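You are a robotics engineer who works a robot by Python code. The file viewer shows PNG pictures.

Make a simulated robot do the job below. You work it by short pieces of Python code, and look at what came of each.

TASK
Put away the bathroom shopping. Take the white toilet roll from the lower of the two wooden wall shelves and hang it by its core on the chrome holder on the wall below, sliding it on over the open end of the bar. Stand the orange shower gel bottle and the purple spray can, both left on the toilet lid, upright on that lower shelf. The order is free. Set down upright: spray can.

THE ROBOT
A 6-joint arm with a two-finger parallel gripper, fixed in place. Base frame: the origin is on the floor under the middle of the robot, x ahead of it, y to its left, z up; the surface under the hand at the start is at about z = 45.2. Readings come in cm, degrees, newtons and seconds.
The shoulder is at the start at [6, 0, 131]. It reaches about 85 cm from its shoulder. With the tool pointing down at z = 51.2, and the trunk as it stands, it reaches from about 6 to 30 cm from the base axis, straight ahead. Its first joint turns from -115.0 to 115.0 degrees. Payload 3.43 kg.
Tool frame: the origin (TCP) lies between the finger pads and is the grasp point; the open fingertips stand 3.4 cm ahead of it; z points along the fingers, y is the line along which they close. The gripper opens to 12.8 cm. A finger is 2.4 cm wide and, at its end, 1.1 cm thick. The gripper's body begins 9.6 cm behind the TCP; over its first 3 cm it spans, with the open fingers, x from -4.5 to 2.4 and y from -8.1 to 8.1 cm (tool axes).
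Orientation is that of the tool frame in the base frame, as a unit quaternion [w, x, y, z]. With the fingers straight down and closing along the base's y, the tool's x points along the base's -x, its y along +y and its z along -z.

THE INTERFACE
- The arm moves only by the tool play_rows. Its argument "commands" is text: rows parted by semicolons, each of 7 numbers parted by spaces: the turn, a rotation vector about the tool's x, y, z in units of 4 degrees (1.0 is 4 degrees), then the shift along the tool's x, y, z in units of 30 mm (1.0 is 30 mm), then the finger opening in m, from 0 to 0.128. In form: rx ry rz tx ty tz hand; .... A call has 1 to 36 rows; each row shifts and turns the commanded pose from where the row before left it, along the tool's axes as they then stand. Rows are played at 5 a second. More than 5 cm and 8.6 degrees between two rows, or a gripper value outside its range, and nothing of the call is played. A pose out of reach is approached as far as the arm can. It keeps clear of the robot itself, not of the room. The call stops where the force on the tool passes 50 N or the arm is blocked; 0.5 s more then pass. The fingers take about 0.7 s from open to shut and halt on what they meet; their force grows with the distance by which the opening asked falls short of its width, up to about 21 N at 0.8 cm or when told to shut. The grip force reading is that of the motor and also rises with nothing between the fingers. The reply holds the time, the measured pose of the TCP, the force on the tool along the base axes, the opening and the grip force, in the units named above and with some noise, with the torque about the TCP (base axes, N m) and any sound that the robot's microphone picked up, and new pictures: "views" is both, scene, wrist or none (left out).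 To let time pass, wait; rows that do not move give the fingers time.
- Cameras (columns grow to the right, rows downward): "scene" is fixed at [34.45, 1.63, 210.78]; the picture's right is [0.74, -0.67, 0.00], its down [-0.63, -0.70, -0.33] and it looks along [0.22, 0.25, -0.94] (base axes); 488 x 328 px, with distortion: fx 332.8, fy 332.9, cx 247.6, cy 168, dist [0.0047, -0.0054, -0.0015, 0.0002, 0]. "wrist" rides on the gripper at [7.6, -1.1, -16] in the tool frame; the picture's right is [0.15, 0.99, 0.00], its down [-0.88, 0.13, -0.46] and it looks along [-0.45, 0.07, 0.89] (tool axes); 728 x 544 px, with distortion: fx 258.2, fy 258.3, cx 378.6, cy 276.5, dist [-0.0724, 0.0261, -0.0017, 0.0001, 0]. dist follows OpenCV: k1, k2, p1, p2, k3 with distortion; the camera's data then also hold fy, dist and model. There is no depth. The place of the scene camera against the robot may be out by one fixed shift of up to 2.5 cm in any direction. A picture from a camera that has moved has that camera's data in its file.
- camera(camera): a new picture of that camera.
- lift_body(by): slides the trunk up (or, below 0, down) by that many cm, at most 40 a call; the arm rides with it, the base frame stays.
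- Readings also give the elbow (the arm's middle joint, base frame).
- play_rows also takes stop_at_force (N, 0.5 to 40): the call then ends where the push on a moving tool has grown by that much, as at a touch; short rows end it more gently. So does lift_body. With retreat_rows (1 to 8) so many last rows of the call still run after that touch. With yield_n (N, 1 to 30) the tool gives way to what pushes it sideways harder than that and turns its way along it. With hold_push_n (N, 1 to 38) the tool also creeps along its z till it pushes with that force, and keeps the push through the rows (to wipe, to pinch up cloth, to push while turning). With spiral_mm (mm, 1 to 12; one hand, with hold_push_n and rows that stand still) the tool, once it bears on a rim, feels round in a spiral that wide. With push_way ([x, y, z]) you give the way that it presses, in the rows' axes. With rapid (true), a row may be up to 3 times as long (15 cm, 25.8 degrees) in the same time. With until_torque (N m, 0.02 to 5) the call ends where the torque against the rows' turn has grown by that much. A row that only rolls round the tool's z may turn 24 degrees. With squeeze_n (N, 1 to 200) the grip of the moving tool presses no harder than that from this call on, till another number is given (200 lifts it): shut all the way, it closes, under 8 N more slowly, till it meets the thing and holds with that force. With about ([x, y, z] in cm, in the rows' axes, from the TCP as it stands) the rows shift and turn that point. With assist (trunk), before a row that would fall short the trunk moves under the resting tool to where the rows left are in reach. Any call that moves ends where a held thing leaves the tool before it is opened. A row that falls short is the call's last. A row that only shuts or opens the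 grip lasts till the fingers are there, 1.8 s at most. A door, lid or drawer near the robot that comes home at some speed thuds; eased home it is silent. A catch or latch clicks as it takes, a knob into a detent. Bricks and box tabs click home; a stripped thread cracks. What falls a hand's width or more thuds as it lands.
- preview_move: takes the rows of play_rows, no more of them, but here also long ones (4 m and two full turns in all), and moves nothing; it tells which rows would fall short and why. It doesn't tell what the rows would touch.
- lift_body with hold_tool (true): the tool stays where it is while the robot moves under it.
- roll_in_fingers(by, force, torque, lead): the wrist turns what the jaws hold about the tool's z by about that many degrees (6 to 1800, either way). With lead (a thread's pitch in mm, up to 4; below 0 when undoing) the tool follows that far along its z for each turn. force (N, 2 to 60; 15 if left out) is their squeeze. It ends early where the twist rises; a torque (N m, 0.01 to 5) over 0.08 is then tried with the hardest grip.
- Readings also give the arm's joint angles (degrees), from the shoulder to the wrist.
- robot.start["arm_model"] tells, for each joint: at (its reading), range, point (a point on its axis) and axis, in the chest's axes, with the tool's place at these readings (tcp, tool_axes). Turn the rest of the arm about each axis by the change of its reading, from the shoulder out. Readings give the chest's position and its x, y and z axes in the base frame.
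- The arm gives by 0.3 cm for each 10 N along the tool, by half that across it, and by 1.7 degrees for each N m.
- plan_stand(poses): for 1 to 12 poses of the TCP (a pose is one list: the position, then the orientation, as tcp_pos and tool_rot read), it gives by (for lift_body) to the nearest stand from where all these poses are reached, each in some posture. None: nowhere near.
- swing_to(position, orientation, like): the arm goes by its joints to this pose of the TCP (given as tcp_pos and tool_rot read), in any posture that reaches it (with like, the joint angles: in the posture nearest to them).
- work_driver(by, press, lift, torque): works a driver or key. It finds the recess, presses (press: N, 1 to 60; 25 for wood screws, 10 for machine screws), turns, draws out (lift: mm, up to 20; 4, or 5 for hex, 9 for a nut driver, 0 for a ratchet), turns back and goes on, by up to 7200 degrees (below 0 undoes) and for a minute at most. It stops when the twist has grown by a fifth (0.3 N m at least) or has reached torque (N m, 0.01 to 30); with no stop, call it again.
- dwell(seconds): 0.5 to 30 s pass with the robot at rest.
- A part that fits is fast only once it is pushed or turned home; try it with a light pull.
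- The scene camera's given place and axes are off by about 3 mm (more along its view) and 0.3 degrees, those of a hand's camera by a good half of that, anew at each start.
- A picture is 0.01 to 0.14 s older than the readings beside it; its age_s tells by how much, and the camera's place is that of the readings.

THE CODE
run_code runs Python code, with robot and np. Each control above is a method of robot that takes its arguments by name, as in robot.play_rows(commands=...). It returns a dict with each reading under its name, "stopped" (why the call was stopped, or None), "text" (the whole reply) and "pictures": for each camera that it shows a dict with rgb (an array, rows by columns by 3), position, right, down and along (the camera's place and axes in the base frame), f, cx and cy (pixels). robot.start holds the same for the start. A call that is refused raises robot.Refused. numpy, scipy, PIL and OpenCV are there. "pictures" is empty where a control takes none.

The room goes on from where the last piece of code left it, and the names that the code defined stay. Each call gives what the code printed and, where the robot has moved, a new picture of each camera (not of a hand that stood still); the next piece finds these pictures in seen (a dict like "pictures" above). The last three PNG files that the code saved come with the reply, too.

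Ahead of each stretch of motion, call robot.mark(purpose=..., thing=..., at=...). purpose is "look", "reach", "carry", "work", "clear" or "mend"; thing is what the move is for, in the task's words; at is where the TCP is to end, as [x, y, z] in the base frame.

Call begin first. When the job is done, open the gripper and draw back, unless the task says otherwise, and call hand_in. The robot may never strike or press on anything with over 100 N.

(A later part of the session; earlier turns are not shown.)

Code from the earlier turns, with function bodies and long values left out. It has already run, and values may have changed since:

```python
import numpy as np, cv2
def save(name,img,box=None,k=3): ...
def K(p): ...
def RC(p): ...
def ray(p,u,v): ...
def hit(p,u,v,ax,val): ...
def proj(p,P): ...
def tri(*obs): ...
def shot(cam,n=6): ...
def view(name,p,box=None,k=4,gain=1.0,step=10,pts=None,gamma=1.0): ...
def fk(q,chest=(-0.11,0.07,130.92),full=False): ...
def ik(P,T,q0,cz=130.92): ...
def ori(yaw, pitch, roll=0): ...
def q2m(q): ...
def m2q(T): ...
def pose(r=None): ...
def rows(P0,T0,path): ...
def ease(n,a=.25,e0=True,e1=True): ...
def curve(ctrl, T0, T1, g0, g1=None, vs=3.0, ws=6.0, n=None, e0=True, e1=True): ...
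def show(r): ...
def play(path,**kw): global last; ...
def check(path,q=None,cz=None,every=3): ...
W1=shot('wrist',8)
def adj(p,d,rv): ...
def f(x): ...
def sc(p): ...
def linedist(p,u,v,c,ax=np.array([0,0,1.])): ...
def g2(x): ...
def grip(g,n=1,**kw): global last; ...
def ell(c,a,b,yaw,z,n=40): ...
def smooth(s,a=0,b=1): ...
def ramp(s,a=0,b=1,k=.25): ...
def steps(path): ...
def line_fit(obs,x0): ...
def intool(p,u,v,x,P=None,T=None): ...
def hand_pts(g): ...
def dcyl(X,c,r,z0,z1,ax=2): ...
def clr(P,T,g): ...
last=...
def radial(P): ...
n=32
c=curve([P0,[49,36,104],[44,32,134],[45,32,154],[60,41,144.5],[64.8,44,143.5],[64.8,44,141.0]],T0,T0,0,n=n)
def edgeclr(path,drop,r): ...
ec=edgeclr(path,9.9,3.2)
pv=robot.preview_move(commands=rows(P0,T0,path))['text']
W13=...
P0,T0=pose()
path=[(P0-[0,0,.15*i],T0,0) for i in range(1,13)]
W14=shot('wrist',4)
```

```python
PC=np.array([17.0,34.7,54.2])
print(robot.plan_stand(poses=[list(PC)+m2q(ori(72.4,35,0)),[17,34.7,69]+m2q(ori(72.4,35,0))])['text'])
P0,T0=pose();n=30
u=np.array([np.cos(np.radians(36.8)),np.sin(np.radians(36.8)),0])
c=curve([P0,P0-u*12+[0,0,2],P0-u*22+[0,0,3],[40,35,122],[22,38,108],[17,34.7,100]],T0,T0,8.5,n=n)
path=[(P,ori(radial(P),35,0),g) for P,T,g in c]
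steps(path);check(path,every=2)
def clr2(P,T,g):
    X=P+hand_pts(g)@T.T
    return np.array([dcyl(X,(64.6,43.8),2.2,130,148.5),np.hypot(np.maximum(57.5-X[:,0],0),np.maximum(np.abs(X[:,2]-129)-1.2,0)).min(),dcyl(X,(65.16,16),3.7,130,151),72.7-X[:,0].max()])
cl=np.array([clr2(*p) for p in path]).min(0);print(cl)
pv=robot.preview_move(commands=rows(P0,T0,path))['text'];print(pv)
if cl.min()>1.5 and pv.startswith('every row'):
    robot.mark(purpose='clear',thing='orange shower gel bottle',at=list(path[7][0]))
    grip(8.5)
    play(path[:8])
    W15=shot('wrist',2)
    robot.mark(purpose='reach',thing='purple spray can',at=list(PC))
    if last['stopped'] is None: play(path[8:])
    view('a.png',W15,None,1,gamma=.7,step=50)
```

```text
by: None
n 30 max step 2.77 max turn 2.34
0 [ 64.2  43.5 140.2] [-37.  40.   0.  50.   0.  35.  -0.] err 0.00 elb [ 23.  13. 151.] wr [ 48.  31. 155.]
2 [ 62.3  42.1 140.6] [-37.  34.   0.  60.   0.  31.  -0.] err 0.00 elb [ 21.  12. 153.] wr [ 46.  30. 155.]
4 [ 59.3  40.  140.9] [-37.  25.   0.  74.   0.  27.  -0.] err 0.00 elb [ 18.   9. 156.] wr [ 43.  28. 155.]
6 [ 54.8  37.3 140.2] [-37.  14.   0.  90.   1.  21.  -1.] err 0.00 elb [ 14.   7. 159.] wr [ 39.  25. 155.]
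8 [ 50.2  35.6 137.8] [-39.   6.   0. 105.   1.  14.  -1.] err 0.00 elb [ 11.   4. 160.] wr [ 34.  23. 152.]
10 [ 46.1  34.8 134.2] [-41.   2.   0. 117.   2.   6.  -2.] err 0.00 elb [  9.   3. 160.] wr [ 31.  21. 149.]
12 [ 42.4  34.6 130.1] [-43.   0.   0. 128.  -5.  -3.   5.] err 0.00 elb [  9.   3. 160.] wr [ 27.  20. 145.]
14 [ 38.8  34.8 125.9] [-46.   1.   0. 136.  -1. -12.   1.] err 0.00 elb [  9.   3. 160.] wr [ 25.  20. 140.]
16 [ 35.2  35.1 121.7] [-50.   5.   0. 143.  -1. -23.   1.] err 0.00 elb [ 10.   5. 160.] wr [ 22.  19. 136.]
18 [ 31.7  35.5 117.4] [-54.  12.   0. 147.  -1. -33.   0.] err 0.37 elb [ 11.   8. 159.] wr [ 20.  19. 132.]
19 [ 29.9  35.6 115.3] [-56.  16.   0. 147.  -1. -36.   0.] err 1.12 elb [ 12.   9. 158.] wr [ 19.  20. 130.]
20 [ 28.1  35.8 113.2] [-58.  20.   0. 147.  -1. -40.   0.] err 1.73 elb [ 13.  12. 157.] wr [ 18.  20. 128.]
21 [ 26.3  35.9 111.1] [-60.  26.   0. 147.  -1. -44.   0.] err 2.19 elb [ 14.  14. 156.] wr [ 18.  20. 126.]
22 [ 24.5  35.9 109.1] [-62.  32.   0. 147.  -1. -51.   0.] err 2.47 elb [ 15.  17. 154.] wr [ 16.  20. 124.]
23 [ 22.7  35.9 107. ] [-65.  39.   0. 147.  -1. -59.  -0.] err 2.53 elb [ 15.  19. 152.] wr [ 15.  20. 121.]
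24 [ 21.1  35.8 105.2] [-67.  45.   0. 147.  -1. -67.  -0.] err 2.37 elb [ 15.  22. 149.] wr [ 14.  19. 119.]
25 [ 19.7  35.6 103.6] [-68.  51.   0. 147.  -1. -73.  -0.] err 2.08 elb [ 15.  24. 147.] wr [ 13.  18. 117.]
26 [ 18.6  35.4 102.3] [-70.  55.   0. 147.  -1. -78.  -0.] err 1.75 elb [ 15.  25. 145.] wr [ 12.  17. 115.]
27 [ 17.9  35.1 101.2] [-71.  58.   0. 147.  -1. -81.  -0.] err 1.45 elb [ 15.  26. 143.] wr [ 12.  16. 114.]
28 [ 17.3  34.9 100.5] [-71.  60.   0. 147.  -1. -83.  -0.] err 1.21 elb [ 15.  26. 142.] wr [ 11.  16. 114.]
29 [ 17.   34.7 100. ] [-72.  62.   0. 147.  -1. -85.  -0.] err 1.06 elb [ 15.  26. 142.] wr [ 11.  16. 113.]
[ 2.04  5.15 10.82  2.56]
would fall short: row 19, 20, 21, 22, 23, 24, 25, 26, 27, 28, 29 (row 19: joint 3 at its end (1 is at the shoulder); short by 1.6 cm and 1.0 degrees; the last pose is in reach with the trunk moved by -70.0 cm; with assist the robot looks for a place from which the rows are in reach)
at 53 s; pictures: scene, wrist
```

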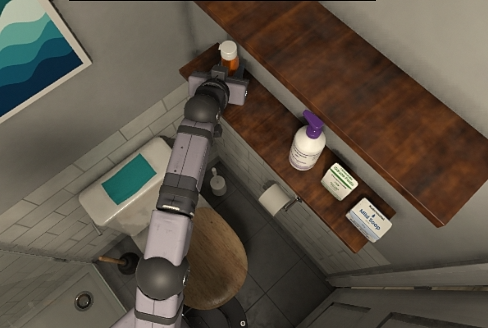

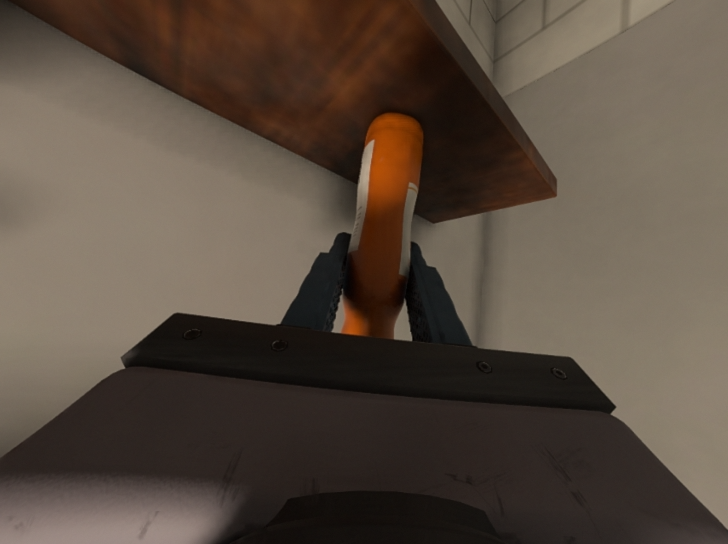

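```python
P0,T0=pose();n=31
c=curve([P0,P0-u*12+[0,0,2],P0-u*20+[0,0,3],[44,36,120],[26,40,102],[17.3,35.6,94]],T0,T0,8.5,n=n)
path=[(P,ori(radial(P),35+3*smooth((i+1)/n,.4,1),0),g) for i,(P,T,g) in enumerate(c)]
steps(path);q=check(path,every=3)
ext=[(PC+[0,0,26+d],ori(72.4,38,0),8.5) for d in (10,6,3,0)]
check(ext,q=q,every=1)
cl=np.array([clr2(*p) for p in path]).min(0);print(cl)
pv=robot.preview_move(commands=rows(P0,T0,path+ext))['text'];print(pv)
print(robot.plan_stand(poses=[list(PC)+m2q(ori(72.4,38,0)),[17.3,35.6,68]+m2q(ori(72.4,38,0))])['text'])
```

```text
n 31 max step 2.83 max turn 2.26
0 [ 64.2  43.5 140.2] [-37.  40.   0.  50.   0.  35.  -0.] err 0.00 elb [ 23.  13. 151.] wr [ 48.  31. 155.]
3 [ 61.   41.1 140.8] [-37.  29.   0.  66.   0.  29.  -0.] err 0.00 elb [ 20.  11. 155.] wr [ 45.  29. 155.]
6 [ 54.9  37.4 139.8] [-37.  15.   0.  90.   1.  20.  -1.] err 0.00 elb [ 15.   7. 158.] wr [ 39.  25. 154.]
9 [ 48.8  35.7 134.2] [-40.   7.   0. 111.   2.   7.  -2.] err 0.00 elb [ 11.   4. 160.] wr [ 33.  23. 149.]
12 [ 43.9  35.7 127.3] [-43.   7.   0. 126.  -2.  -8.   2.] err 0.00 elb [ 11.   5. 160.] wr [ 29.  22. 142.]
15 [ 39.2  36.2 120.3] [-47.  13.   0. 136.  -1. -23.   0.] err 0.00 elb [ 13.   7. 159.] wr [ 25.  21. 135.]
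18 [ 34.4  36.8 113.4] [-52.  23.   0. 142.  -0. -39.   0.] err 0.00 elb [ 15.  12. 156.] wr [ 22.  21. 128.]
21 [ 29.2  37.3 106.7] [-58.  38.   0. 144.  -0. -55.  -0.] err 0.00 elb [ 17.  18. 152.] wr [ 19.  20. 122.]
24 [ 23.6  37.2 100.3] [-64.  53.   0. 142.  -0. -68.  -0.] err 0.00 elb [ 17.  23. 146.] wr [ 15.  19. 115.]
27 [19.3 36.4 95.9] [-69.  64.   0. 140.  -0. -77.  -0.] err 0.00 elb [ 16.  27. 140.] wr [ 13.  18. 111.]
30 [17.3 35.6 94. ] [-72.  70.   0. 139.  -0. -81.  -0.] err 0.00 elb [ 15.  28. 138.] wr [ 11.  17. 109.]
0 [17.  34.7 90.2] [-72.  78.   0. 134.  -0. -84.  -0.] err 0.00 elb [ 15.  28. 133.] wr [ 11.  16. 106.]
1 [17.  34.7 86.2] [-72.  86.   0. 126.  -0. -84.  -0.] err 0.00 elb [ 15.  28. 129.] wr [ 11.  16. 102.]
2 [17.  34.7 83.2] [-72.  92.   0. 120.  -0. -84.  -0.] err 0.00 elb [ 15.  28. 126.] wr [11. 16. 99.]
3 [17.  34.7 80.2] [-72.  97.   0. 114.  -0. -83.  -0.] err 0.00 elb [ 15.  28. 124.] wr [11. 16. 96.]
[ 2.04  3.71 10.82  2.56]
would fall short: row 12, 23, 24, 25, 26, 27, 28, 29, 30, 31, 32, 33, 34, 35 (row 12: the arm can't take that pose from this posture; short by 1.9 cm and 1.0 degrees; another posture of the arm reaches the last pose; with assist the robot looks for a place from which the rows are in reach)
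by: None
at 53 s; pictures: scene, wrist
```

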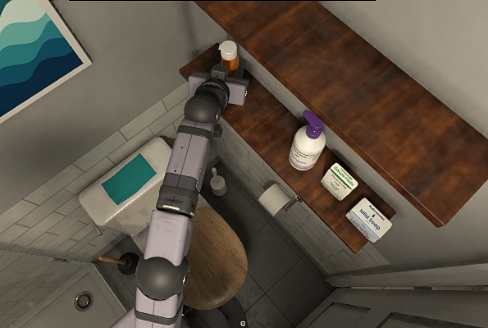

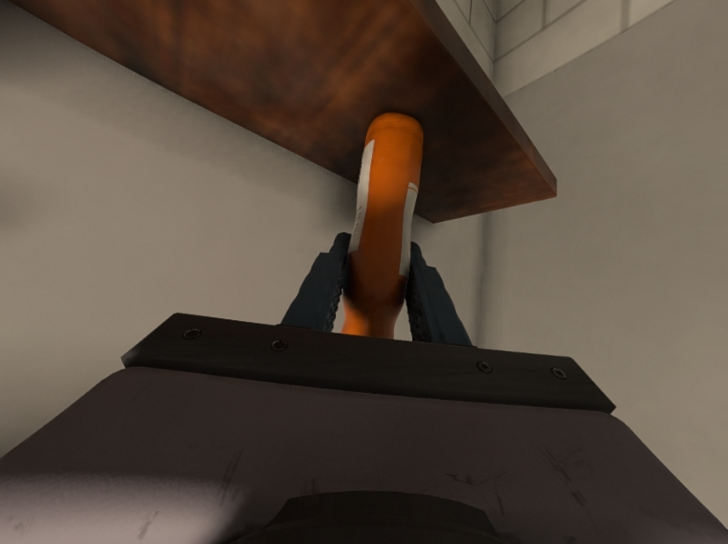

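```python
for pit in (35,38,42):
    print(pit,[(z,robot.plan_stand(poses=[[17,34.7,z]+m2q(ori(72.4,pit,0))])['text']) for z in (94,90,86,83,80,77,74)])
P0,T0=pose()
ch=last['chest position']
for Pa in ([50,33,141.5],[47,31.5,141]):
    Pa=np.array(Pa);qa,e=ik(Pa,ori(radial(Pa),35,0),last['joint angles'],ch[2])
    qb,e=ik(np.array([17.1,35,92]),ori(72.4,40,0),[-72,70,0,139,0,-80,0],ch[2]);print(qa,qb)
    for s in np.linspace(0,1,9):
        P,T=fk(qa+(qb-qa)*s,ch);print('  ',P,T[:,2],clr2(P,T,8.5))
```

```text
35 [(94, 'by: None'), (90, 'by: -80.0'), (86, 'by: 0.0'), (83, 'by: 0.0'), (80, 'by: 0.0'), (77, 'by: None'), (74, 'by: -10.0')]
38 [(94, 'by: None'), (90, 'by: -80.0'), (86, 'by: -80.0'), (83, 'by: 0.0'), (80, 'by: 0.0'), (77, 'by: 0.0'), (74, 'by: -10.0')]
42 [(94, 'by: -70.0'), (90, 'by: None'), (86, 'by: -80.0'), (83, 'by: 0.0'), (80, 'by: 0.0'), (77, 'by: 0.0'), (74, 'by: -10.0')]
[-36.65   1.53   0.   103.21   0.62  20.25  -0.73] [-72.    72.52   0.   137.07  -0.33 -79.59  -0.21]
   [ 50.14  32.91 141.5 ] [ 0.66  0.49 -0.57] [13.03  8.72 12.41 16.57]
   [ 49.47  37.86 133.53] [ 0.61  0.53 -0.58] [ 9.64  2.98 15.18 17.1 ]
   [ 47.08  41.7  125.45] [ 0.57  0.57 -0.59] [11.09  5.38 19.14 19.38]
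   [ 43.28  44.16 117.62] [ 0.52  0.61 -0.6 ] [18.32 11.27 23.17 23.1 ]
   [ 38.47  45.1  110.38] [ 0.46  0.64 -0.61] [23.68 17.26 27.78 27.88]
   [ 33.06  44.49 104.01] [ 0.41  0.67 -0.62] [30.73 24.57 33.19 33.29]
   [27.48 42.43 98.73] [ 0.35  0.7  -0.63] [37.91 31.28 38.48 38.91]
   [22.1  39.13 94.7 ] [ 0.29  0.72 -0.63] [44.58 37.11 43.17 44.36]
   [17.24 34.91 92.  ] [ 0.23  0.73 -0.64] [50.4  41.84 47.03 49.09]
[-37.29  -4.58   0.   110.82   0.74  18.75  -0.87] [-72.    72.52   0.   137.07  -0.33 -79.59  -0.21]
   [ 47.14  31.41 141.  ] [ 0.65  0.5  -0.57] [16.04  9.56 14.21 19.54]
   [ 46.88  36.32 133.57] [ 0.61  0.54 -0.58] [12.56  5.07 16.26 19.67]
   [ 44.97  40.22 125.92] [ 0.56  0.58 -0.59] [13.06  6.92 19.64 21.48]
   [ 41.68  42.84 118.37] [ 0.51  0.61 -0.6 ] [19.26 12.79 23.5  24.7 ]
   [ 37.35  44.03 111.26] [ 0.46  0.65 -0.61] [24.57 17.86 27.9  29.  ]
   [ 32.36  43.71 104.87] [ 0.41  0.67 -0.62] [31.02 24.65 33.07 33.99]
   [27.11 41.96 99.42] [ 0.35  0.7  -0.63] [37.91 31.23 38.28 39.28]
   [21.96 38.94 95.1 ] [ 0.29  0.72 -0.63] [44.5  37.   43.03 44.5 ]
   [17.24 34.91 92.  ] [ 0.23  0.73 -0.64] [50.4  41.84 47.03 49.09]
at 53 s; pictures: scene, wrist
```

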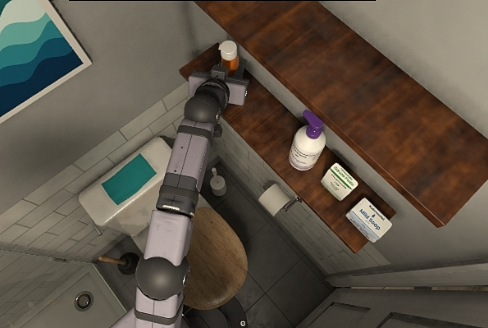

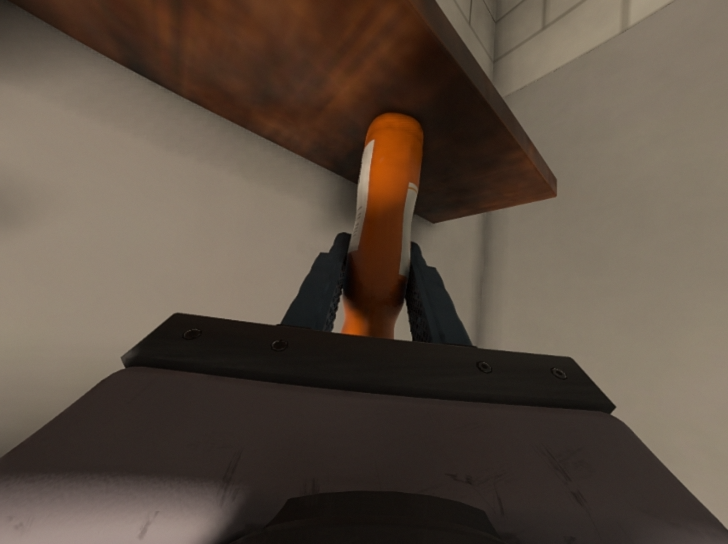

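```python
P0,T0=pose();ch=last['chest position']
Pa=np.array([47.5,31.1,141.]);Ta=ori(radial(Pa),35,0)
path=curve([P0,P0-u*10+[0,0,1.5],Pa],T0,Ta,8.5,vs=2.8)
qa=check(path)
Pb=np.array([17,34.7,83]);Tb=ori(72.4,38,0)
qb,e=ik(Pb,Tb,[-72,70,0,139,0,-80,0],ch[2]);print(qb,e)
sw=[fk(qa+(qb-qa)*s,ch) for s in np.linspace(0,1,31)]
print(np.array([p[0] for p in sw[::3]]))
c1=np.array([clr2(*p) for p in path]).min(0);c2=np.array([clr2(*p,8.5) for p in sw]).min(0);print(c1,c2)
pv=robot.preview_move(commands=rows(P0,T0,path))['text'];print(pv)
if c1.min()>1.5 and pv.startswith('every row'):
    robot.mark(purpose='clear',thing='orange shower gel bottle',at=list(Pa))
    grip(8.5)
    play(path)
```

```text
0 [ 63.9  43.3 140.3] [-37.  39.   0.  51.  -0.  34.   0.] err 0.00 elb [ 23.  13. 151.] wr [ 47.  31. 155.]
3 [ 58.2  39.  141. ] [-37.  22.   0.  78.  -0.  25.   0.] err 0.00 elb [ 17.   9. 157.] wr [ 42.  27. 155.]
6 [ 51.9  34.4 141.2] [-37.   6.   0.  98.   0.  20.  -0.] err 0.00 elb [ 11.   4. 160.] wr [ 35.  22. 156.]
9 [ 47.5  31.1 141. ] [-37.  -4.   0. 111.   1.  19.  -1.] err 0.00 elb [  7.   1. 161.] wr [ 31.  19. 155.]
[-71.99  92.06   0.   119.68  -0.34 -83.74  -0.22] 1.4452683770706276e-14
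[[ 47.64  31.01 141.  ]
 [ 48.33  35.7  134.84]
 [ 47.76  39.81 128.21]
 [ 46.    43.11 121.32]
 [ 43.21  45.41 114.39]
 [ 39.58  46.58 107.64]
 [ 35.34  46.52 101.27]
 [ 30.73  45.23  95.47]
 [ 26.    42.74  90.4 ]
 [ 21.4   39.14  86.21]
 [ 17.14  34.61  83.  ]]
[ 2.04  7.14 10.85  2.82] [10.15  3.24 13.54 18.26]
every row is in reach
{'t': 53.8, 'stopped': None, 'tcp_pos': [64.64, 43.85, 140.15], 'tool_rot': [0.439, -0.279, 0.842, 0.145], 'wrist_force': [-0.8, -0.2, 0.6], 'ft_torque': [0.0, -0.01, 0.02], 'gripper_width': 8.54, 'finger_force': 0.0, 'joint angles': [-36.9, 41.8, 0.0, 47.4, -0.5, 35.6, 0.5], 'elbow': [24.09, 13.22, 150.54], 'chest position': [0.04, -0.02, 130.63]}
['mean force: [-0.27, -0.09, 0.03]', "joints allow a turn about the tool's z of: [170.0, -170.0]"]
{'t': 56.5, 'stopped': None, 'tcp_pos': [47.54, 31.17, 140.71], 'tool_rot': [0.439, -0.283, 0.84, 0.146], 'wrist_force': [-0.4, -0.1, 0.0], 'ft_torque': [0.02, 0.0, 0.04], 'gripper_width': 8.54, 'finger_force': 0.1, 'joint angles': [-36.8, -4.3, 0.0, 111.1, 0.2, 18.0, -0.5], 'elbow': [7.22, 0.58, 160.85], 'chest position': [0.04, -0.02, 130.63]}
["joints allow a turn about the tool's z of: [170.0, -170.0]"]
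at 56 s; pictures: scene, wrist
```

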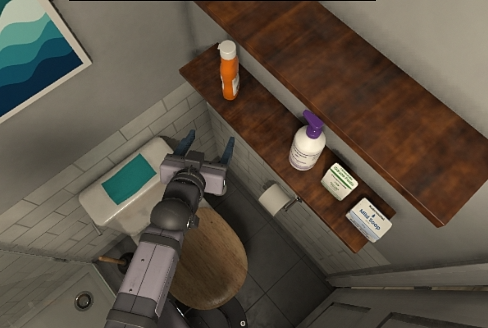

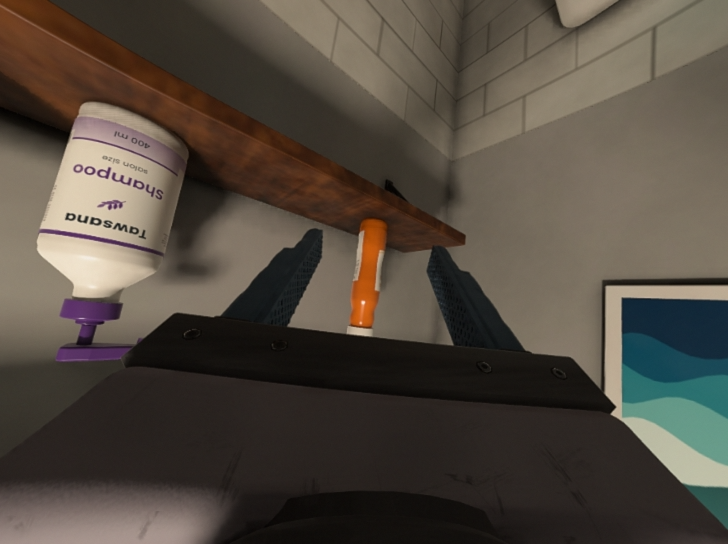

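```python
robot.mark(purpose='reach',thing='purple spray can',at=list(PC))
try:
    last=robot.swing_to(position=list(Pb),orientation=m2q(Tb),like=list(qb));show(last)
except robot.Refused as ex: print('refused',ex)
W16=shot('wrist',4)
E=np.r_[ell((17,34.7),2.25,2.25,0,62.2),ell((17,34.7),2.25,2.25,0,46.3)]
view('a.png',W16,(280,0,520,200),5,gamma=.7,step=20,pts=proj(W16,E))
```

```text
{'t': 60.8, 'stopped': None, 'tcp_pos': [16.86, 34.66, 83.1], 'tool_rot': [0.354, -0.53, 0.726, 0.257], 'wrist_force': [-0.8, -0.4, 0.3], 'ft_torque': [0.01, 0.01, 0.01], 'gripper_width': 8.54, 'finger_force': 0.0, 'joint angles': [-72.7, 92.1, 0.0, 119.6, 0.3, -83.6, 0.1], 'elbow': [14.6, 28.06, 126.18], 'chest position': [0.04, -0.02, 130.63]}
at 61 s; pictures: scene, wrist, a.png
```

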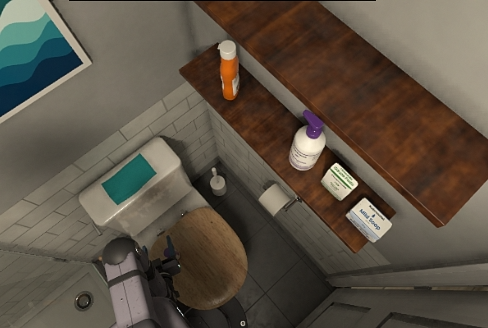

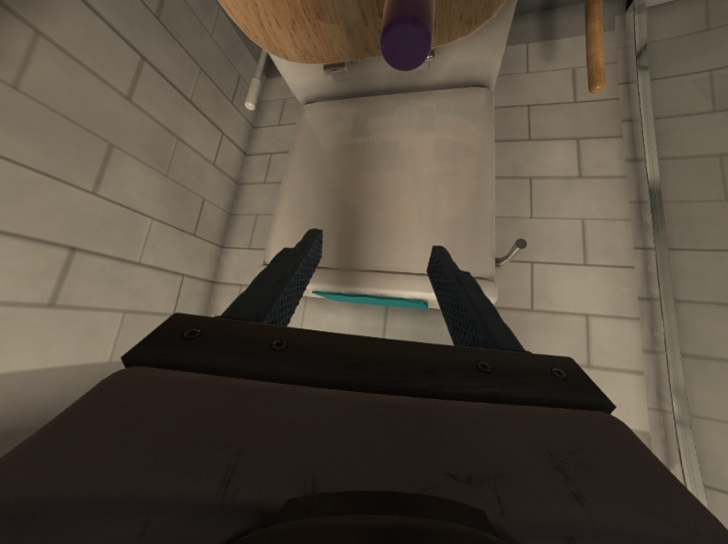

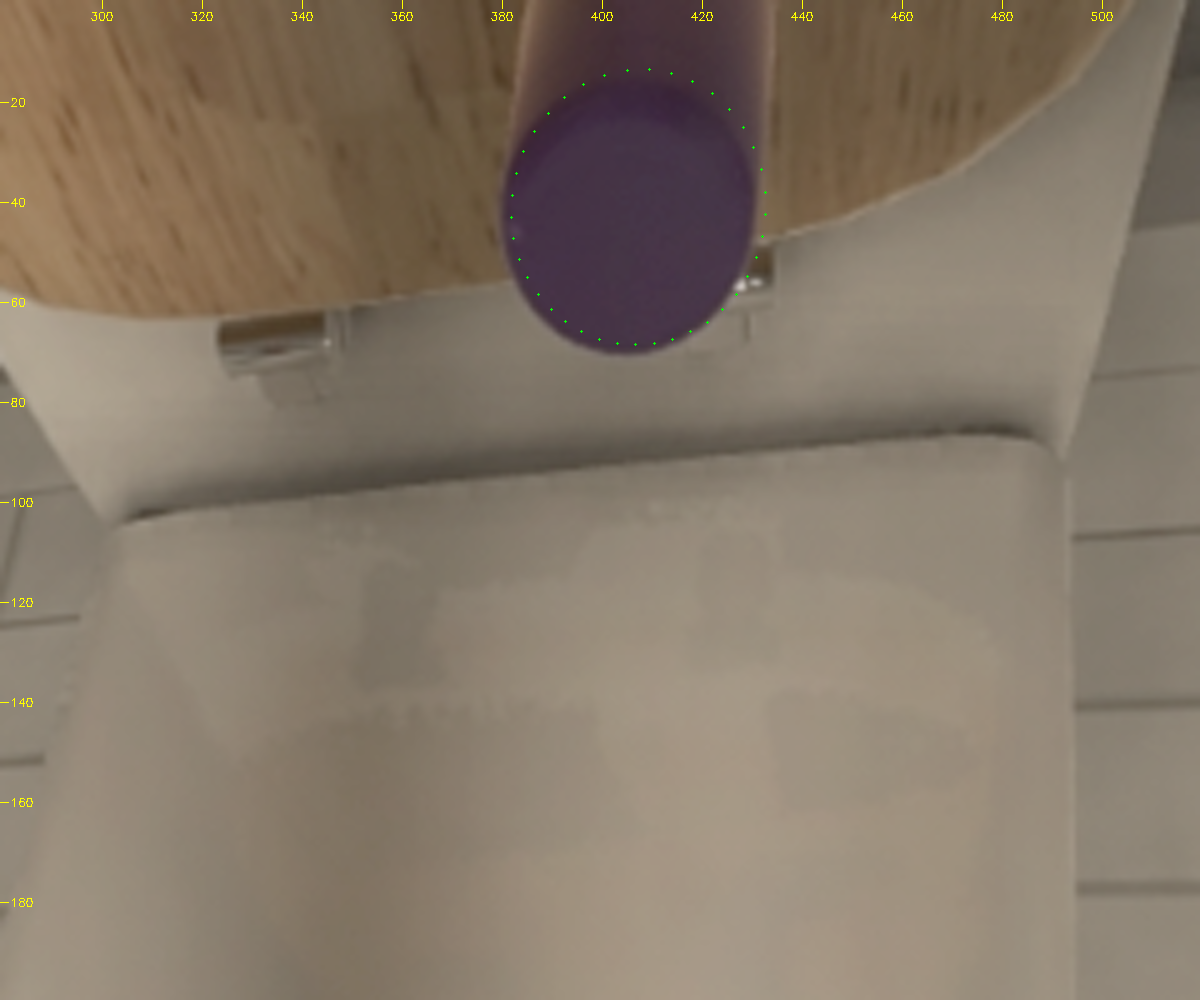

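```python
last=robot.lift_body(by=-25);show(last)
W17=shot('wrist',6)
E=np.r_[ell((17.15,34.8),2.25,2.25,0,62.2),ell((17.15,34.8),2.25,2.25,0,46.3),ell((17.15,34.8),2.25,2.25,0,57.5)]
view('a.png',W17,(290,70,470,350),4,gamma=.6,step=10,pts=proj(W17,E))
```

```text
{'t': 64.5, 'stopped': None, 'tcp_pos': [17.04, 34.7, 58.03], 'tool_rot': [0.354, -0.53, 0.726, 0.257], 'wrist_force': [0.1, 0.3, 0.4], 'ft_torque': [0.02, -0.05, -0.05], 'gripper_width': 8.54, 'finger_force': 0.0, 'joint angles': [-72.5, 92.1, 0.0, 119.5, 0.2, -83.5, 0.0], 'elbow': [15.06, 28.08, 101.43], 'chest position': [0.01, 0.05, 105.73]}
at 64 s; pictures: scene, wrist, a.png
```

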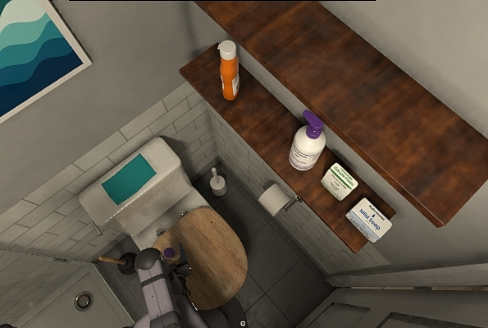

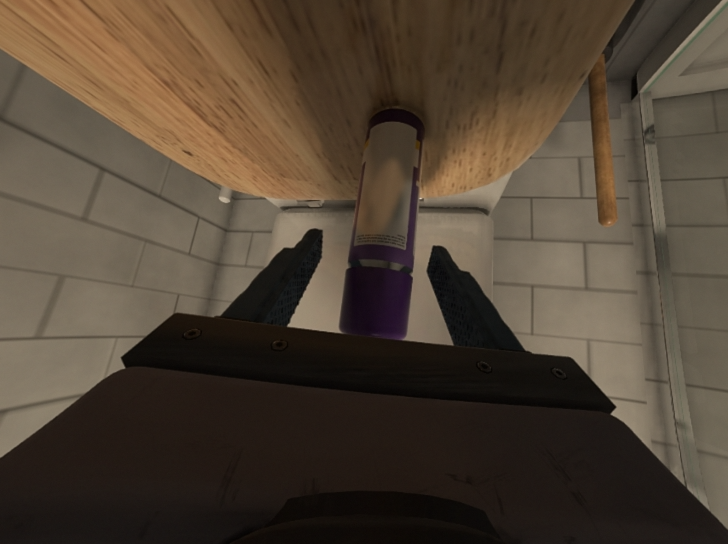

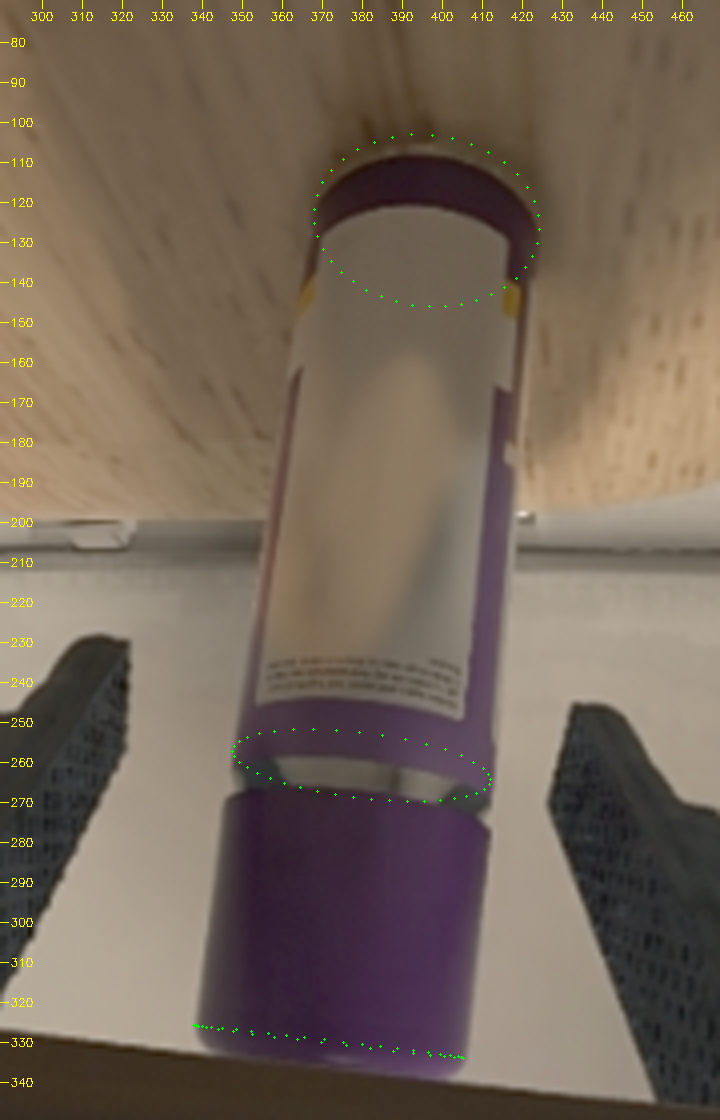

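```python
P0,T0=pose();PC=np.array([17.12,34.8,54.5])
path=curve([P0,PC],T0,Tb,8.5,6.5,n=4)
pv=robot.preview_move(commands=rows(P0,T0,path))['text'];print(pv)
if pv.startswith('every row'):
    robot.mark(purpose='reach',thing='purple spray can',at=list(PC))
    play(path)
    W18=shot('wrist',3)
    grip(0,squeeze_n=18)
    Pc,Tc=pose();W19=shot('wrist',3)
    view('a.png',W18,(290,70,470,350),3,gamma=.6,step=20)
    view('b.png',W19,(290,70,470,350),3,gamma=.6,step=20)
```

```text
every row is in reach
{'t': 65.6, 'stopped': None, 'tcp_pos': [17.11, 34.93, 54.43], 'tool_rot': [0.355, -0.533, 0.723, 0.26], 'wrist_force': [-0.4, 0.4, 0.7], 'ft_torque': [0.03, -0.02, 0.03], 'gripper_width': 6.54, 'finger_force': 0.0, 'joint angles': [-72.2, 98.7, 0.0, 111.2, -0.4, -81.9, -0.4], 'elbow': [15.09, 27.62, 97.96], 'chest position': [0.0, 0.04, 105.75]}
["joints allow a turn about the tool's z of: [170.0, -170.0]"]
{'t': 66.8, 'stopped': None, 'tcp_pos': [17.13, 34.94, 54.49], 'tool_rot': [0.353, -0.534, 0.723, 0.258], 'wrist_force': [-0.1, 0.0, 0.8], 'ft_torque': [0.01, -0.02, -0.03], 'gripper_width': 4.73, 'finger_force': 16.5, 'joint angles': [-72.2, 98.6, 0.0, 111.2, -0.4, -81.8, -0.4], 'elbow': [14.97, 27.33, 97.65], 'chest position': [0.01, 0.04, 105.75]}
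['mean force: [-0.22, 0.15, -0.06]', "joints allow a turn about the tool's z of: [170.0, -170.0]"]
at 67 s; pictures: scene, wrist, a.png, b.png
```

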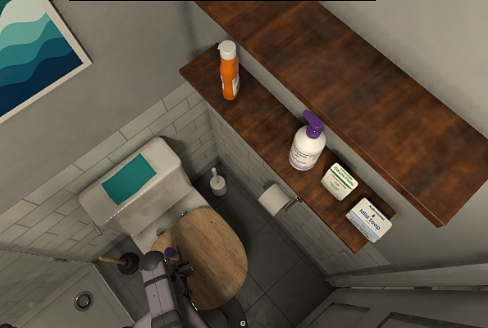

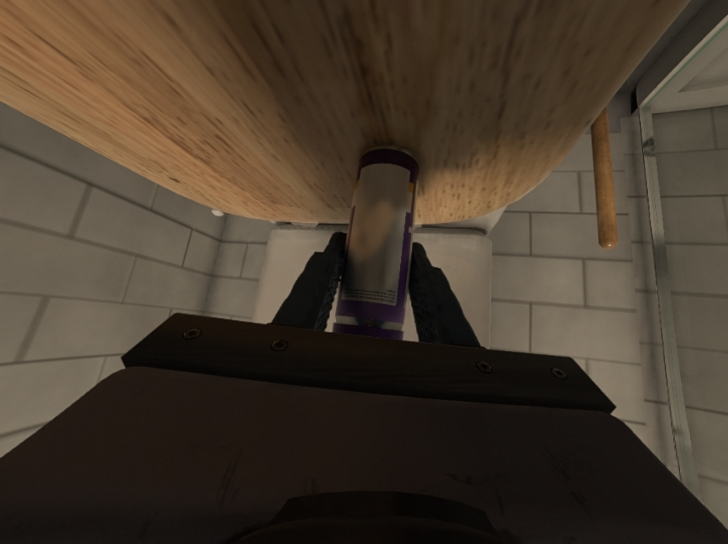

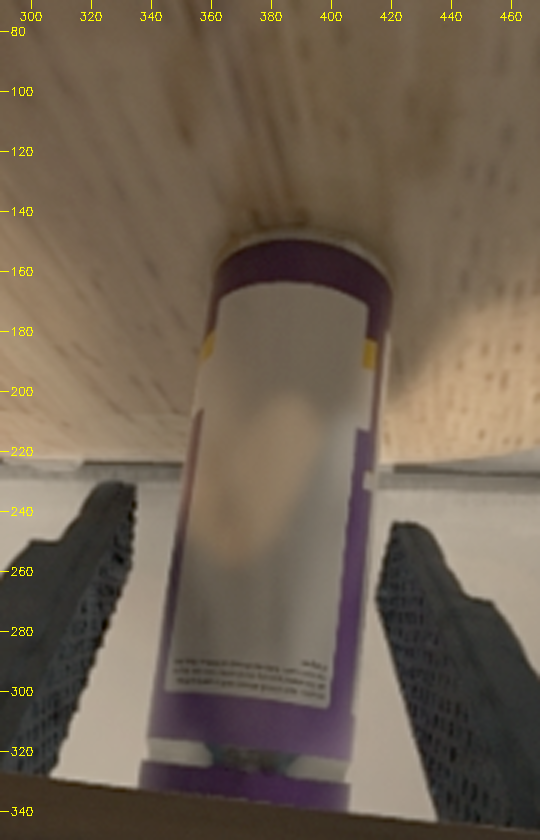

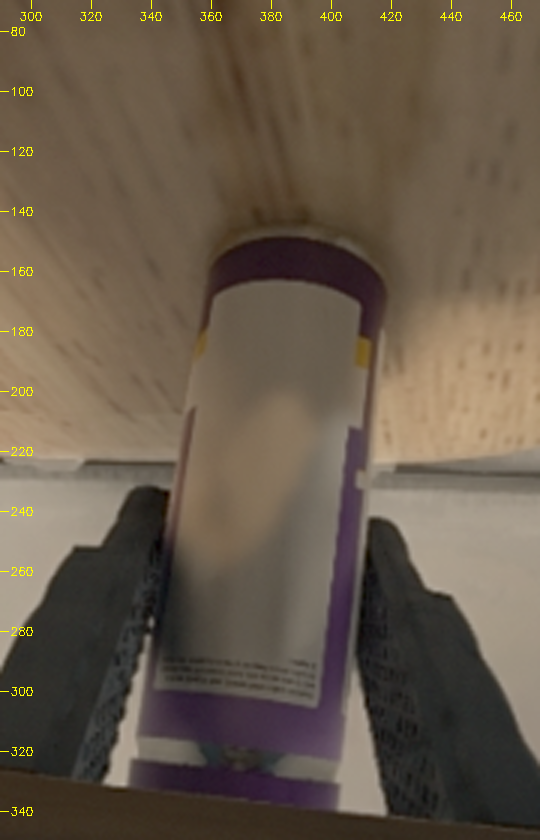

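```python
robot.mark(purpose='carry',thing='purple spray can',at=[65,32,138.4])
last=robot.lift_body(by=25);show(last)
W20=shot('wrist',3);view('b.png',W20,(290,70,470,350),3,gamma=.6,step=20)
P0,T0=pose();n=36
c=curve([P0,[30,46,88],[46,34,112],[45,30,140],[46,28,152],[60,31,142.5],[65,32,142.3],[65,32,139.5]],T0,T0,0,n=n)
path=[]
for i,(P,T,g) in enumerate(c):
    s=smooth((i+1)/n,.68,.93);path.append((P,ori(radial(P)*(1-s)+s*14,38,0),0))
def clr3(P,T,g):
    X=P+hand_pts(g)@T.T
    return np.array([dcyl(X,(64.6,43.8),3.4,130,148.5),np.hypot(np.maximum(57.5-X[:,0],0),np.maximum(np.abs(X[:,2]-129)-1.2,0)).min(),dcyl(X,(65.16,16),4.3,130,151),72.7-X[:,0].max()])
print(edgeclr(path,8.2,2.4),np.array([clr3(P,T,8.5) for P,T,g in path]).min(0));steps(path);check(path,every=2)
pv=robot.preview_move(commands=rows(P0,T0,path))['text'];print(pv)
```

```text
{'t': 70.7, 'stopped': None, 'tcp_pos': [17.13, 35.0, 79.47], 'tool_rot': [0.353, -0.534, 0.723, 0.258], 'wrist_force': [-0.5, 0.0, -1.4], 'ft_torque': [-0.02, -0.02, 0.0], 'gripper_width': 4.73, 'finger_force': 16.8, 'joint angles': [-72.2, 98.2, 0.0, 111.7, -0.4, -81.9, -0.4], 'elbow': [14.95, 27.4, 122.93], 'chest position': [-0.05, -0.05, 130.56]}
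4.306223313616903 [2.71 5.2  3.24 3.09]
n 36 max step 2.99 max turn 4.0
0 [17.6 35.3 79.8] [-72.  97.   0. 112.  -0. -81.  -0.] err 0.00 elb [ 15.  28. 123.] wr [11. 17. 95.]
2 [19.1 36.4 80.9] [-70.  94.   0. 113.  -0. -79.  -0.] err 0.00 elb [ 16.  28. 125.] wr [12. 18. 96.]
4 [21.6 37.7 83.1] [-67.  89.   0. 115.  -0. -75.  -0.] err 0.00 elb [ 17.  28. 128.] wr [14. 19. 99.]
6 [24.9 38.7 86.6] [-64.  81.   0. 118.  -0. -71.  -0.] err 0.00 elb [ 19.  27. 132.] wr [ 16.  21. 102.]
8 [28.4 38.9 91.3] [-60.  71.   0. 123.  -0. -66.  -0.] err 0.00 elb [ 21.  25. 137.] wr [ 19.  22. 107.]
10 [31.6 38.6 96.4] [-56.  60.   0. 128.  -0. -60.  -0.] err 0.00 elb [ 21.  23. 142.] wr [ 21.  22. 112.]
12 [ 34.4  37.9 101.6] [-53.  49.   0. 132.  -0. -53.  -0.] err 0.00 elb [ 21.  20. 147.] wr [ 23.  22. 117.]
14 [ 36.9  36.9 107. ] [-50.  37.   0. 135.  -0. -44.   0.] err 0.00 elb [ 19.  16. 152.] wr [ 24.  22. 122.]
16 [ 39.1  35.9 112.5] [-47.  26.   0. 136.  -0. -34.   0.] err 0.00 elb [ 17.  12. 156.] wr [ 26.  21. 128.]
18 [ 41.1  34.8 118. ] [-44.  16.   0. 134.  -1. -22.   0.] err 0.00 elb [ 14.   8. 158.] wr [ 27.  21. 133.]
20 [ 43.1  33.6 123.5] [-42.   8.   0. 130.  -1. -11.   1.] err 0.00 elb [ 12.   5. 159.] wr [ 28.  20. 139.]
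22 [ 45.1  32.6 129. ] [-40.   3.   0. 125.  14.   1. -14.] err 0.00 elb [ 10.   3. 160.] wr [ 30.  20. 144.]
24 [ 47.4  31.6 134.5] [-37.   0.   0. 116.  -0.  12.   1.] err 0.00 elb [  9.   2. 160.] wr [ 32.  20. 150.]
26 [ 50.5  30.8 139.5] [-37.   2.   0. 105. -13.  22.  15.] err 0.00 elb [  9.   3. 160.] wr [ 33.  21. 155.]
28 [ 55.2  30.6 142.9] [-36.   9.   0.  89. -20.  32.  26.] err 0.00 elb [ 12.   5. 159.] wr [ 37.  23. 158.]
30 [ 60.   31.1 142.9] [-36.  19.   0.  76. -25.  37.  32.] err 0.00 elb [ 16.   8. 158.] wr [ 41.  25. 158.]
32 [ 63.3  31.7 141.6] [-35.  26.   0.  68. -27.  39.  34.] err 0.00 elb [ 19.   9. 156.] wr [ 44.  27. 157.]
34 [ 64.9  32.  140.1] [-34.  29.   0.  65. -26.  38.  34.] err 0.00 elb [ 20.  10. 155.] wr [ 46.  27. 156.]
35 [ 65.   32.  139.5] [-34.  30.   0.  66. -27.  37.  35.] err 0.00 elb [ 21.  10. 155.] wr [ 46.  27. 155.]
would fall short: row 23 (row 23: the arm can't take that pose from this posture; short by 0.4 cm and 0.0 degrees; another posture of the arm reaches the last pose; with assist the robot looks for a place from which the rows are in reach)
at 71 s; pictures: scene, wrist, b.png
```

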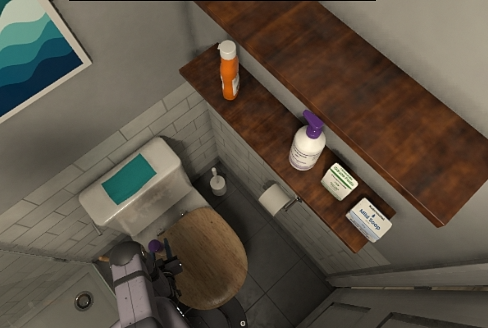

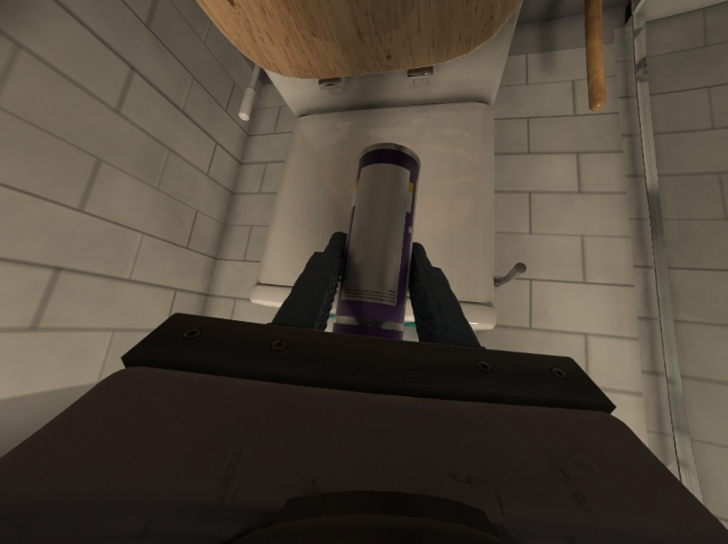

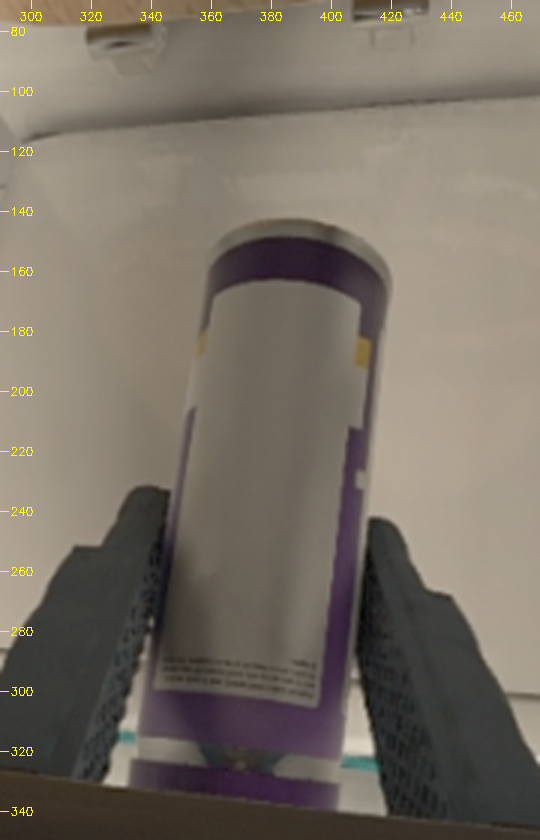

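```python
def canpath(n,off):
    c=curve([P0,[30,46,88],[46,34,112],[45,30,140],[46,28,152],[60,31,142.5],[65,32,142.3],[65,32,139.6]],T0,T0,0,n=n)
    out=[]
    for i,(P,T,g) in enumerate(c):
        s=smooth((i+1)/n,.7,.94);out.append((P,ori((radial(P)+off)*(1-s)+s*14,38,0),0))
    return out
res={}
for n in (33,34,35):
    for off in (-.3,-.15,0):
        path=canpath(n,off);q=last['joint angles'];qs=[]
        for P,T,g in path[:26]:q,e=ik(P,T,q,130.56);qs.append(q)
        qs=np.array(qs);res[n,off]=(np.abs(qs[:,5]).min(),robot.preview_move(commands=rows(P0,T0,path))['text'][:40]);print(n,off,res[n,off])
ok=[n for n in (33,34,35) if all(res[n,o][1].startswith('every') for o in(-.3,-.15,0))]
if ok:
    n=max(ok,key=lambda n:res[n,-.15][0]);path=canpath(n,-.15);steps(path)
    robot.mark(purpose='carry',thing='purple spray can',at=[65,32,138.4])
    play(path)
    W21=shot('wrist',3);S21=shot('scene',3)
    view('a.png',W21,(290,70,470,350),3,gamma=.6,step=20);view('b.png',S21,(170,20,340,170),6,gamma=.7)
```

```text
33 -0.3 (np.float64(0.2571188428868834), 'every row is in reach')
33 -0.15 (np.float64(0.1717266717409034), 'would fall short: row 22 (row 22: the ar')
33 0 (np.float64(0.2530732052112917), 'would fall short: row 22, 23, 24, 25 (ro')
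34 -0.3 (np.float64(2.3341999083771214), 'every row is in reach')
34 -0.15 (np.float64(2.325715560199258), 'would fall short: row 22 (row 22: the ar')
34 0 (np.float64(2.333697970727146), 'would fall short: row 22, 23, 24, 25 (ro')
35 -0.3 (np.float64(1.45012764804414), 'every row is in reach')
35 -0.15 (np.float64(1.4370037641846973), 'would fall short: row 23 (row 23: the ar')
35 0 (np.float64(1.4494621186444319), 'would fall short: row 23 (row 23: the ar')
at 71 s; pictures: scene, wrist
```

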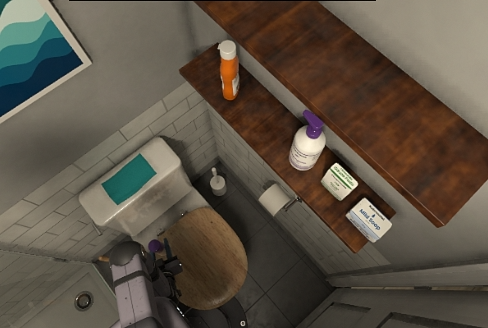

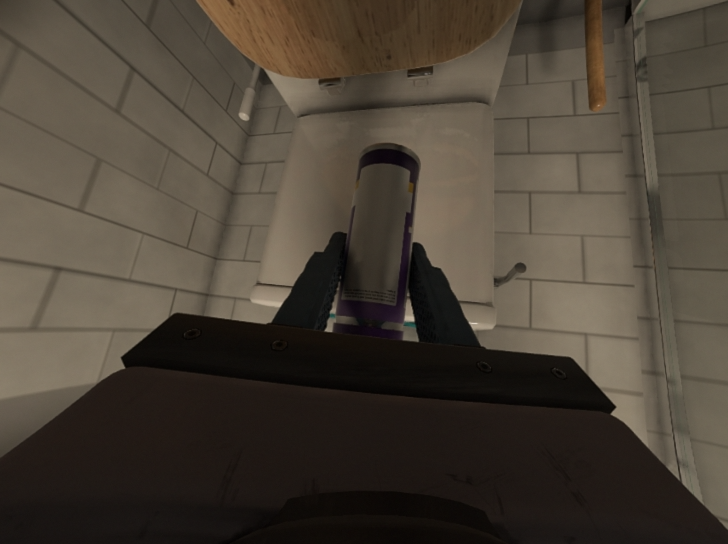

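```python
good=[]
for off in np.arange(-1.2,-.15,.1):
    t=robot.preview_move(commands=rows(P0,T0,canpath(34,off)))['text'][:40];print(round(off,2),t)
    if t.startswith('every'):good.append(off)
if len(good)>=3:
    off=float(np.median(good));path=canpath(34,off);steps(path);print(off)
    robot.mark(purpose='carry',thing='purple spray can',at=[65,32,138.4])
    play(path)
    W21=shot('wrist',3);S21=shot('scene',3)
    view('a.png',W21,(290,70,470,350),3,gamma=.6,step=20);view('b.png',S21,(170,20,340,170),6,gamma=.7)
```

```text
-1.2 would fall short: row 22, 23, 24, 25, 26
-1.1 would fall short: row 22, 23, 24, 25, 26
-1.0 would fall short: row 22 (row 22: the ar
-0.9 every row is in reach
-0.8 every row is in reach
-0.7 every row is in reach
-0.6 every row is in reach
-0.5 every row is in reach
-0.4 every row is in reach
-0.3 every row is in reach
-0.2 would fall short: row 22 (row 22: the ar
n 34 max step 3.17 max turn 4.14
-0.5999999999999994
{'t': 77.9, 'stopped': None, 'tcp_pos': [65.25, 31.4, 139.29], 'tool_rot': [0.436, -0.108, 0.892, 0.058], 'wrist_force': [0.2, 1.0, -1.9], 'ft_torque': [-0.01, 0.0, 0.0], 'gripper_width': 4.73, 'finger_force': 15.9, 'joint angles': [-33.6, 29.0, 0.0, 67.8, -26.4, 35.6, 34.7], 'elbow': [20.92, 9.71, 154.88], 'chest position': [-0.06, -0.08, 130.56]}
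["joints allow a turn about the tool's z of: [130.0, -200.0]"]
at 78 s; pictures: scene, wrist, a.png, b.png
```

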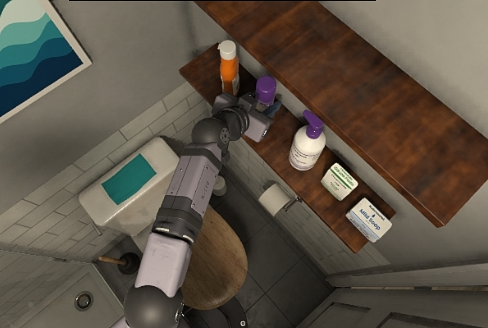

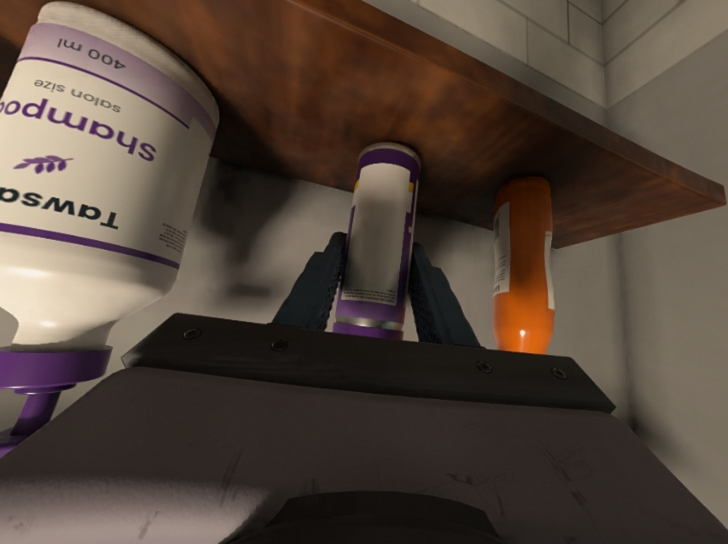

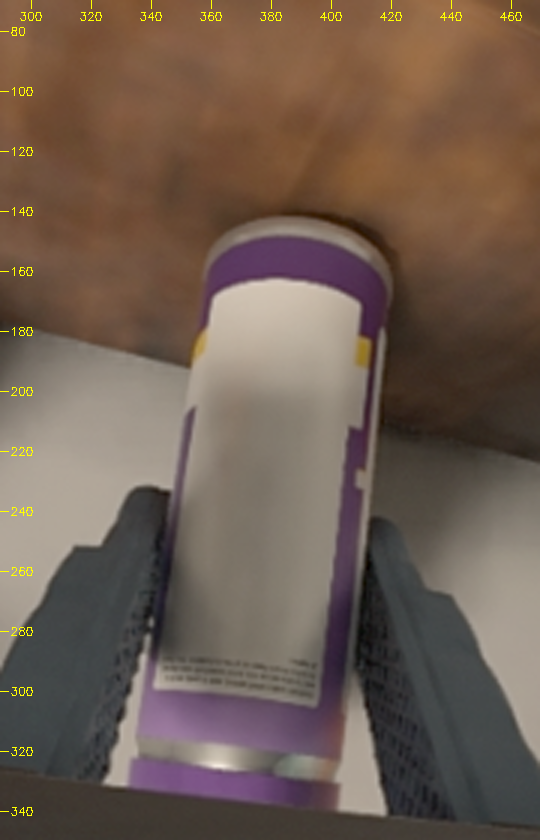

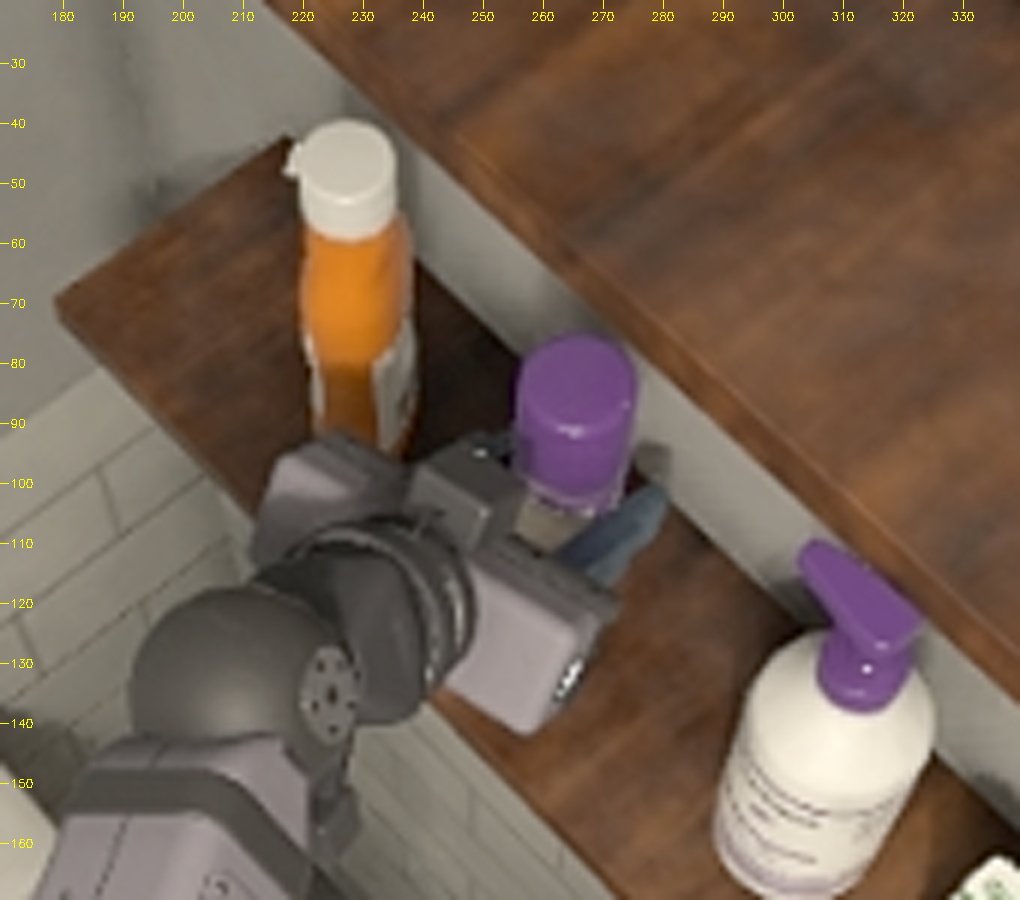

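```python
P0,T0=pose();print('can axis',T0@Tc.T@[0,0,1])
path=[(P0-[0,0,.13*i],T0,0) for i in range(1,14)]
robot.mark(purpose='carry',thing='purple spray can',at=[65.2,31.4,138.4])
play(path,stop_at_force=3)
W22=shot('wrist',3);view('a.png',W22,(290,70,470,350),3,gamma=.6,step=20)
```

```text
can axis [-0.   -0.01  1.  ]
{'t': 80.3, 'stopped': "stopped in row 10: the force on the tool changed by as much as was asked; the commanded pose now lies on the row's line, as far along as the tool got", 'tcp_pos': [65.21, 31.48, 138.49], 'tool_rot': [0.435, -0.108, 0.892, 0.057], 'wrist_force': [0.6, -0.7, 1.0], 'ft_torque': [-0.04, -0.05, 0.0], 'gripper_width': 4.73, 'finger_force': 17.0, 'joint angles': [-33.6, 29.2, 0.0, 69.2, -27.6, 34.3, 36.0], 'elbow': [20.92, 9.71, 154.88], 'chest position': [-0.07, -0.07, 130.56]}
["joints allow a turn about the tool's z of: [130.0, -210.0]", "stopped in row 10: the force on the tool changed by as much as was asked; the commanded pose now lies on the row's line, as far along as the tool got"]
at 80 s; pictures: scene, wrist, a.png
```

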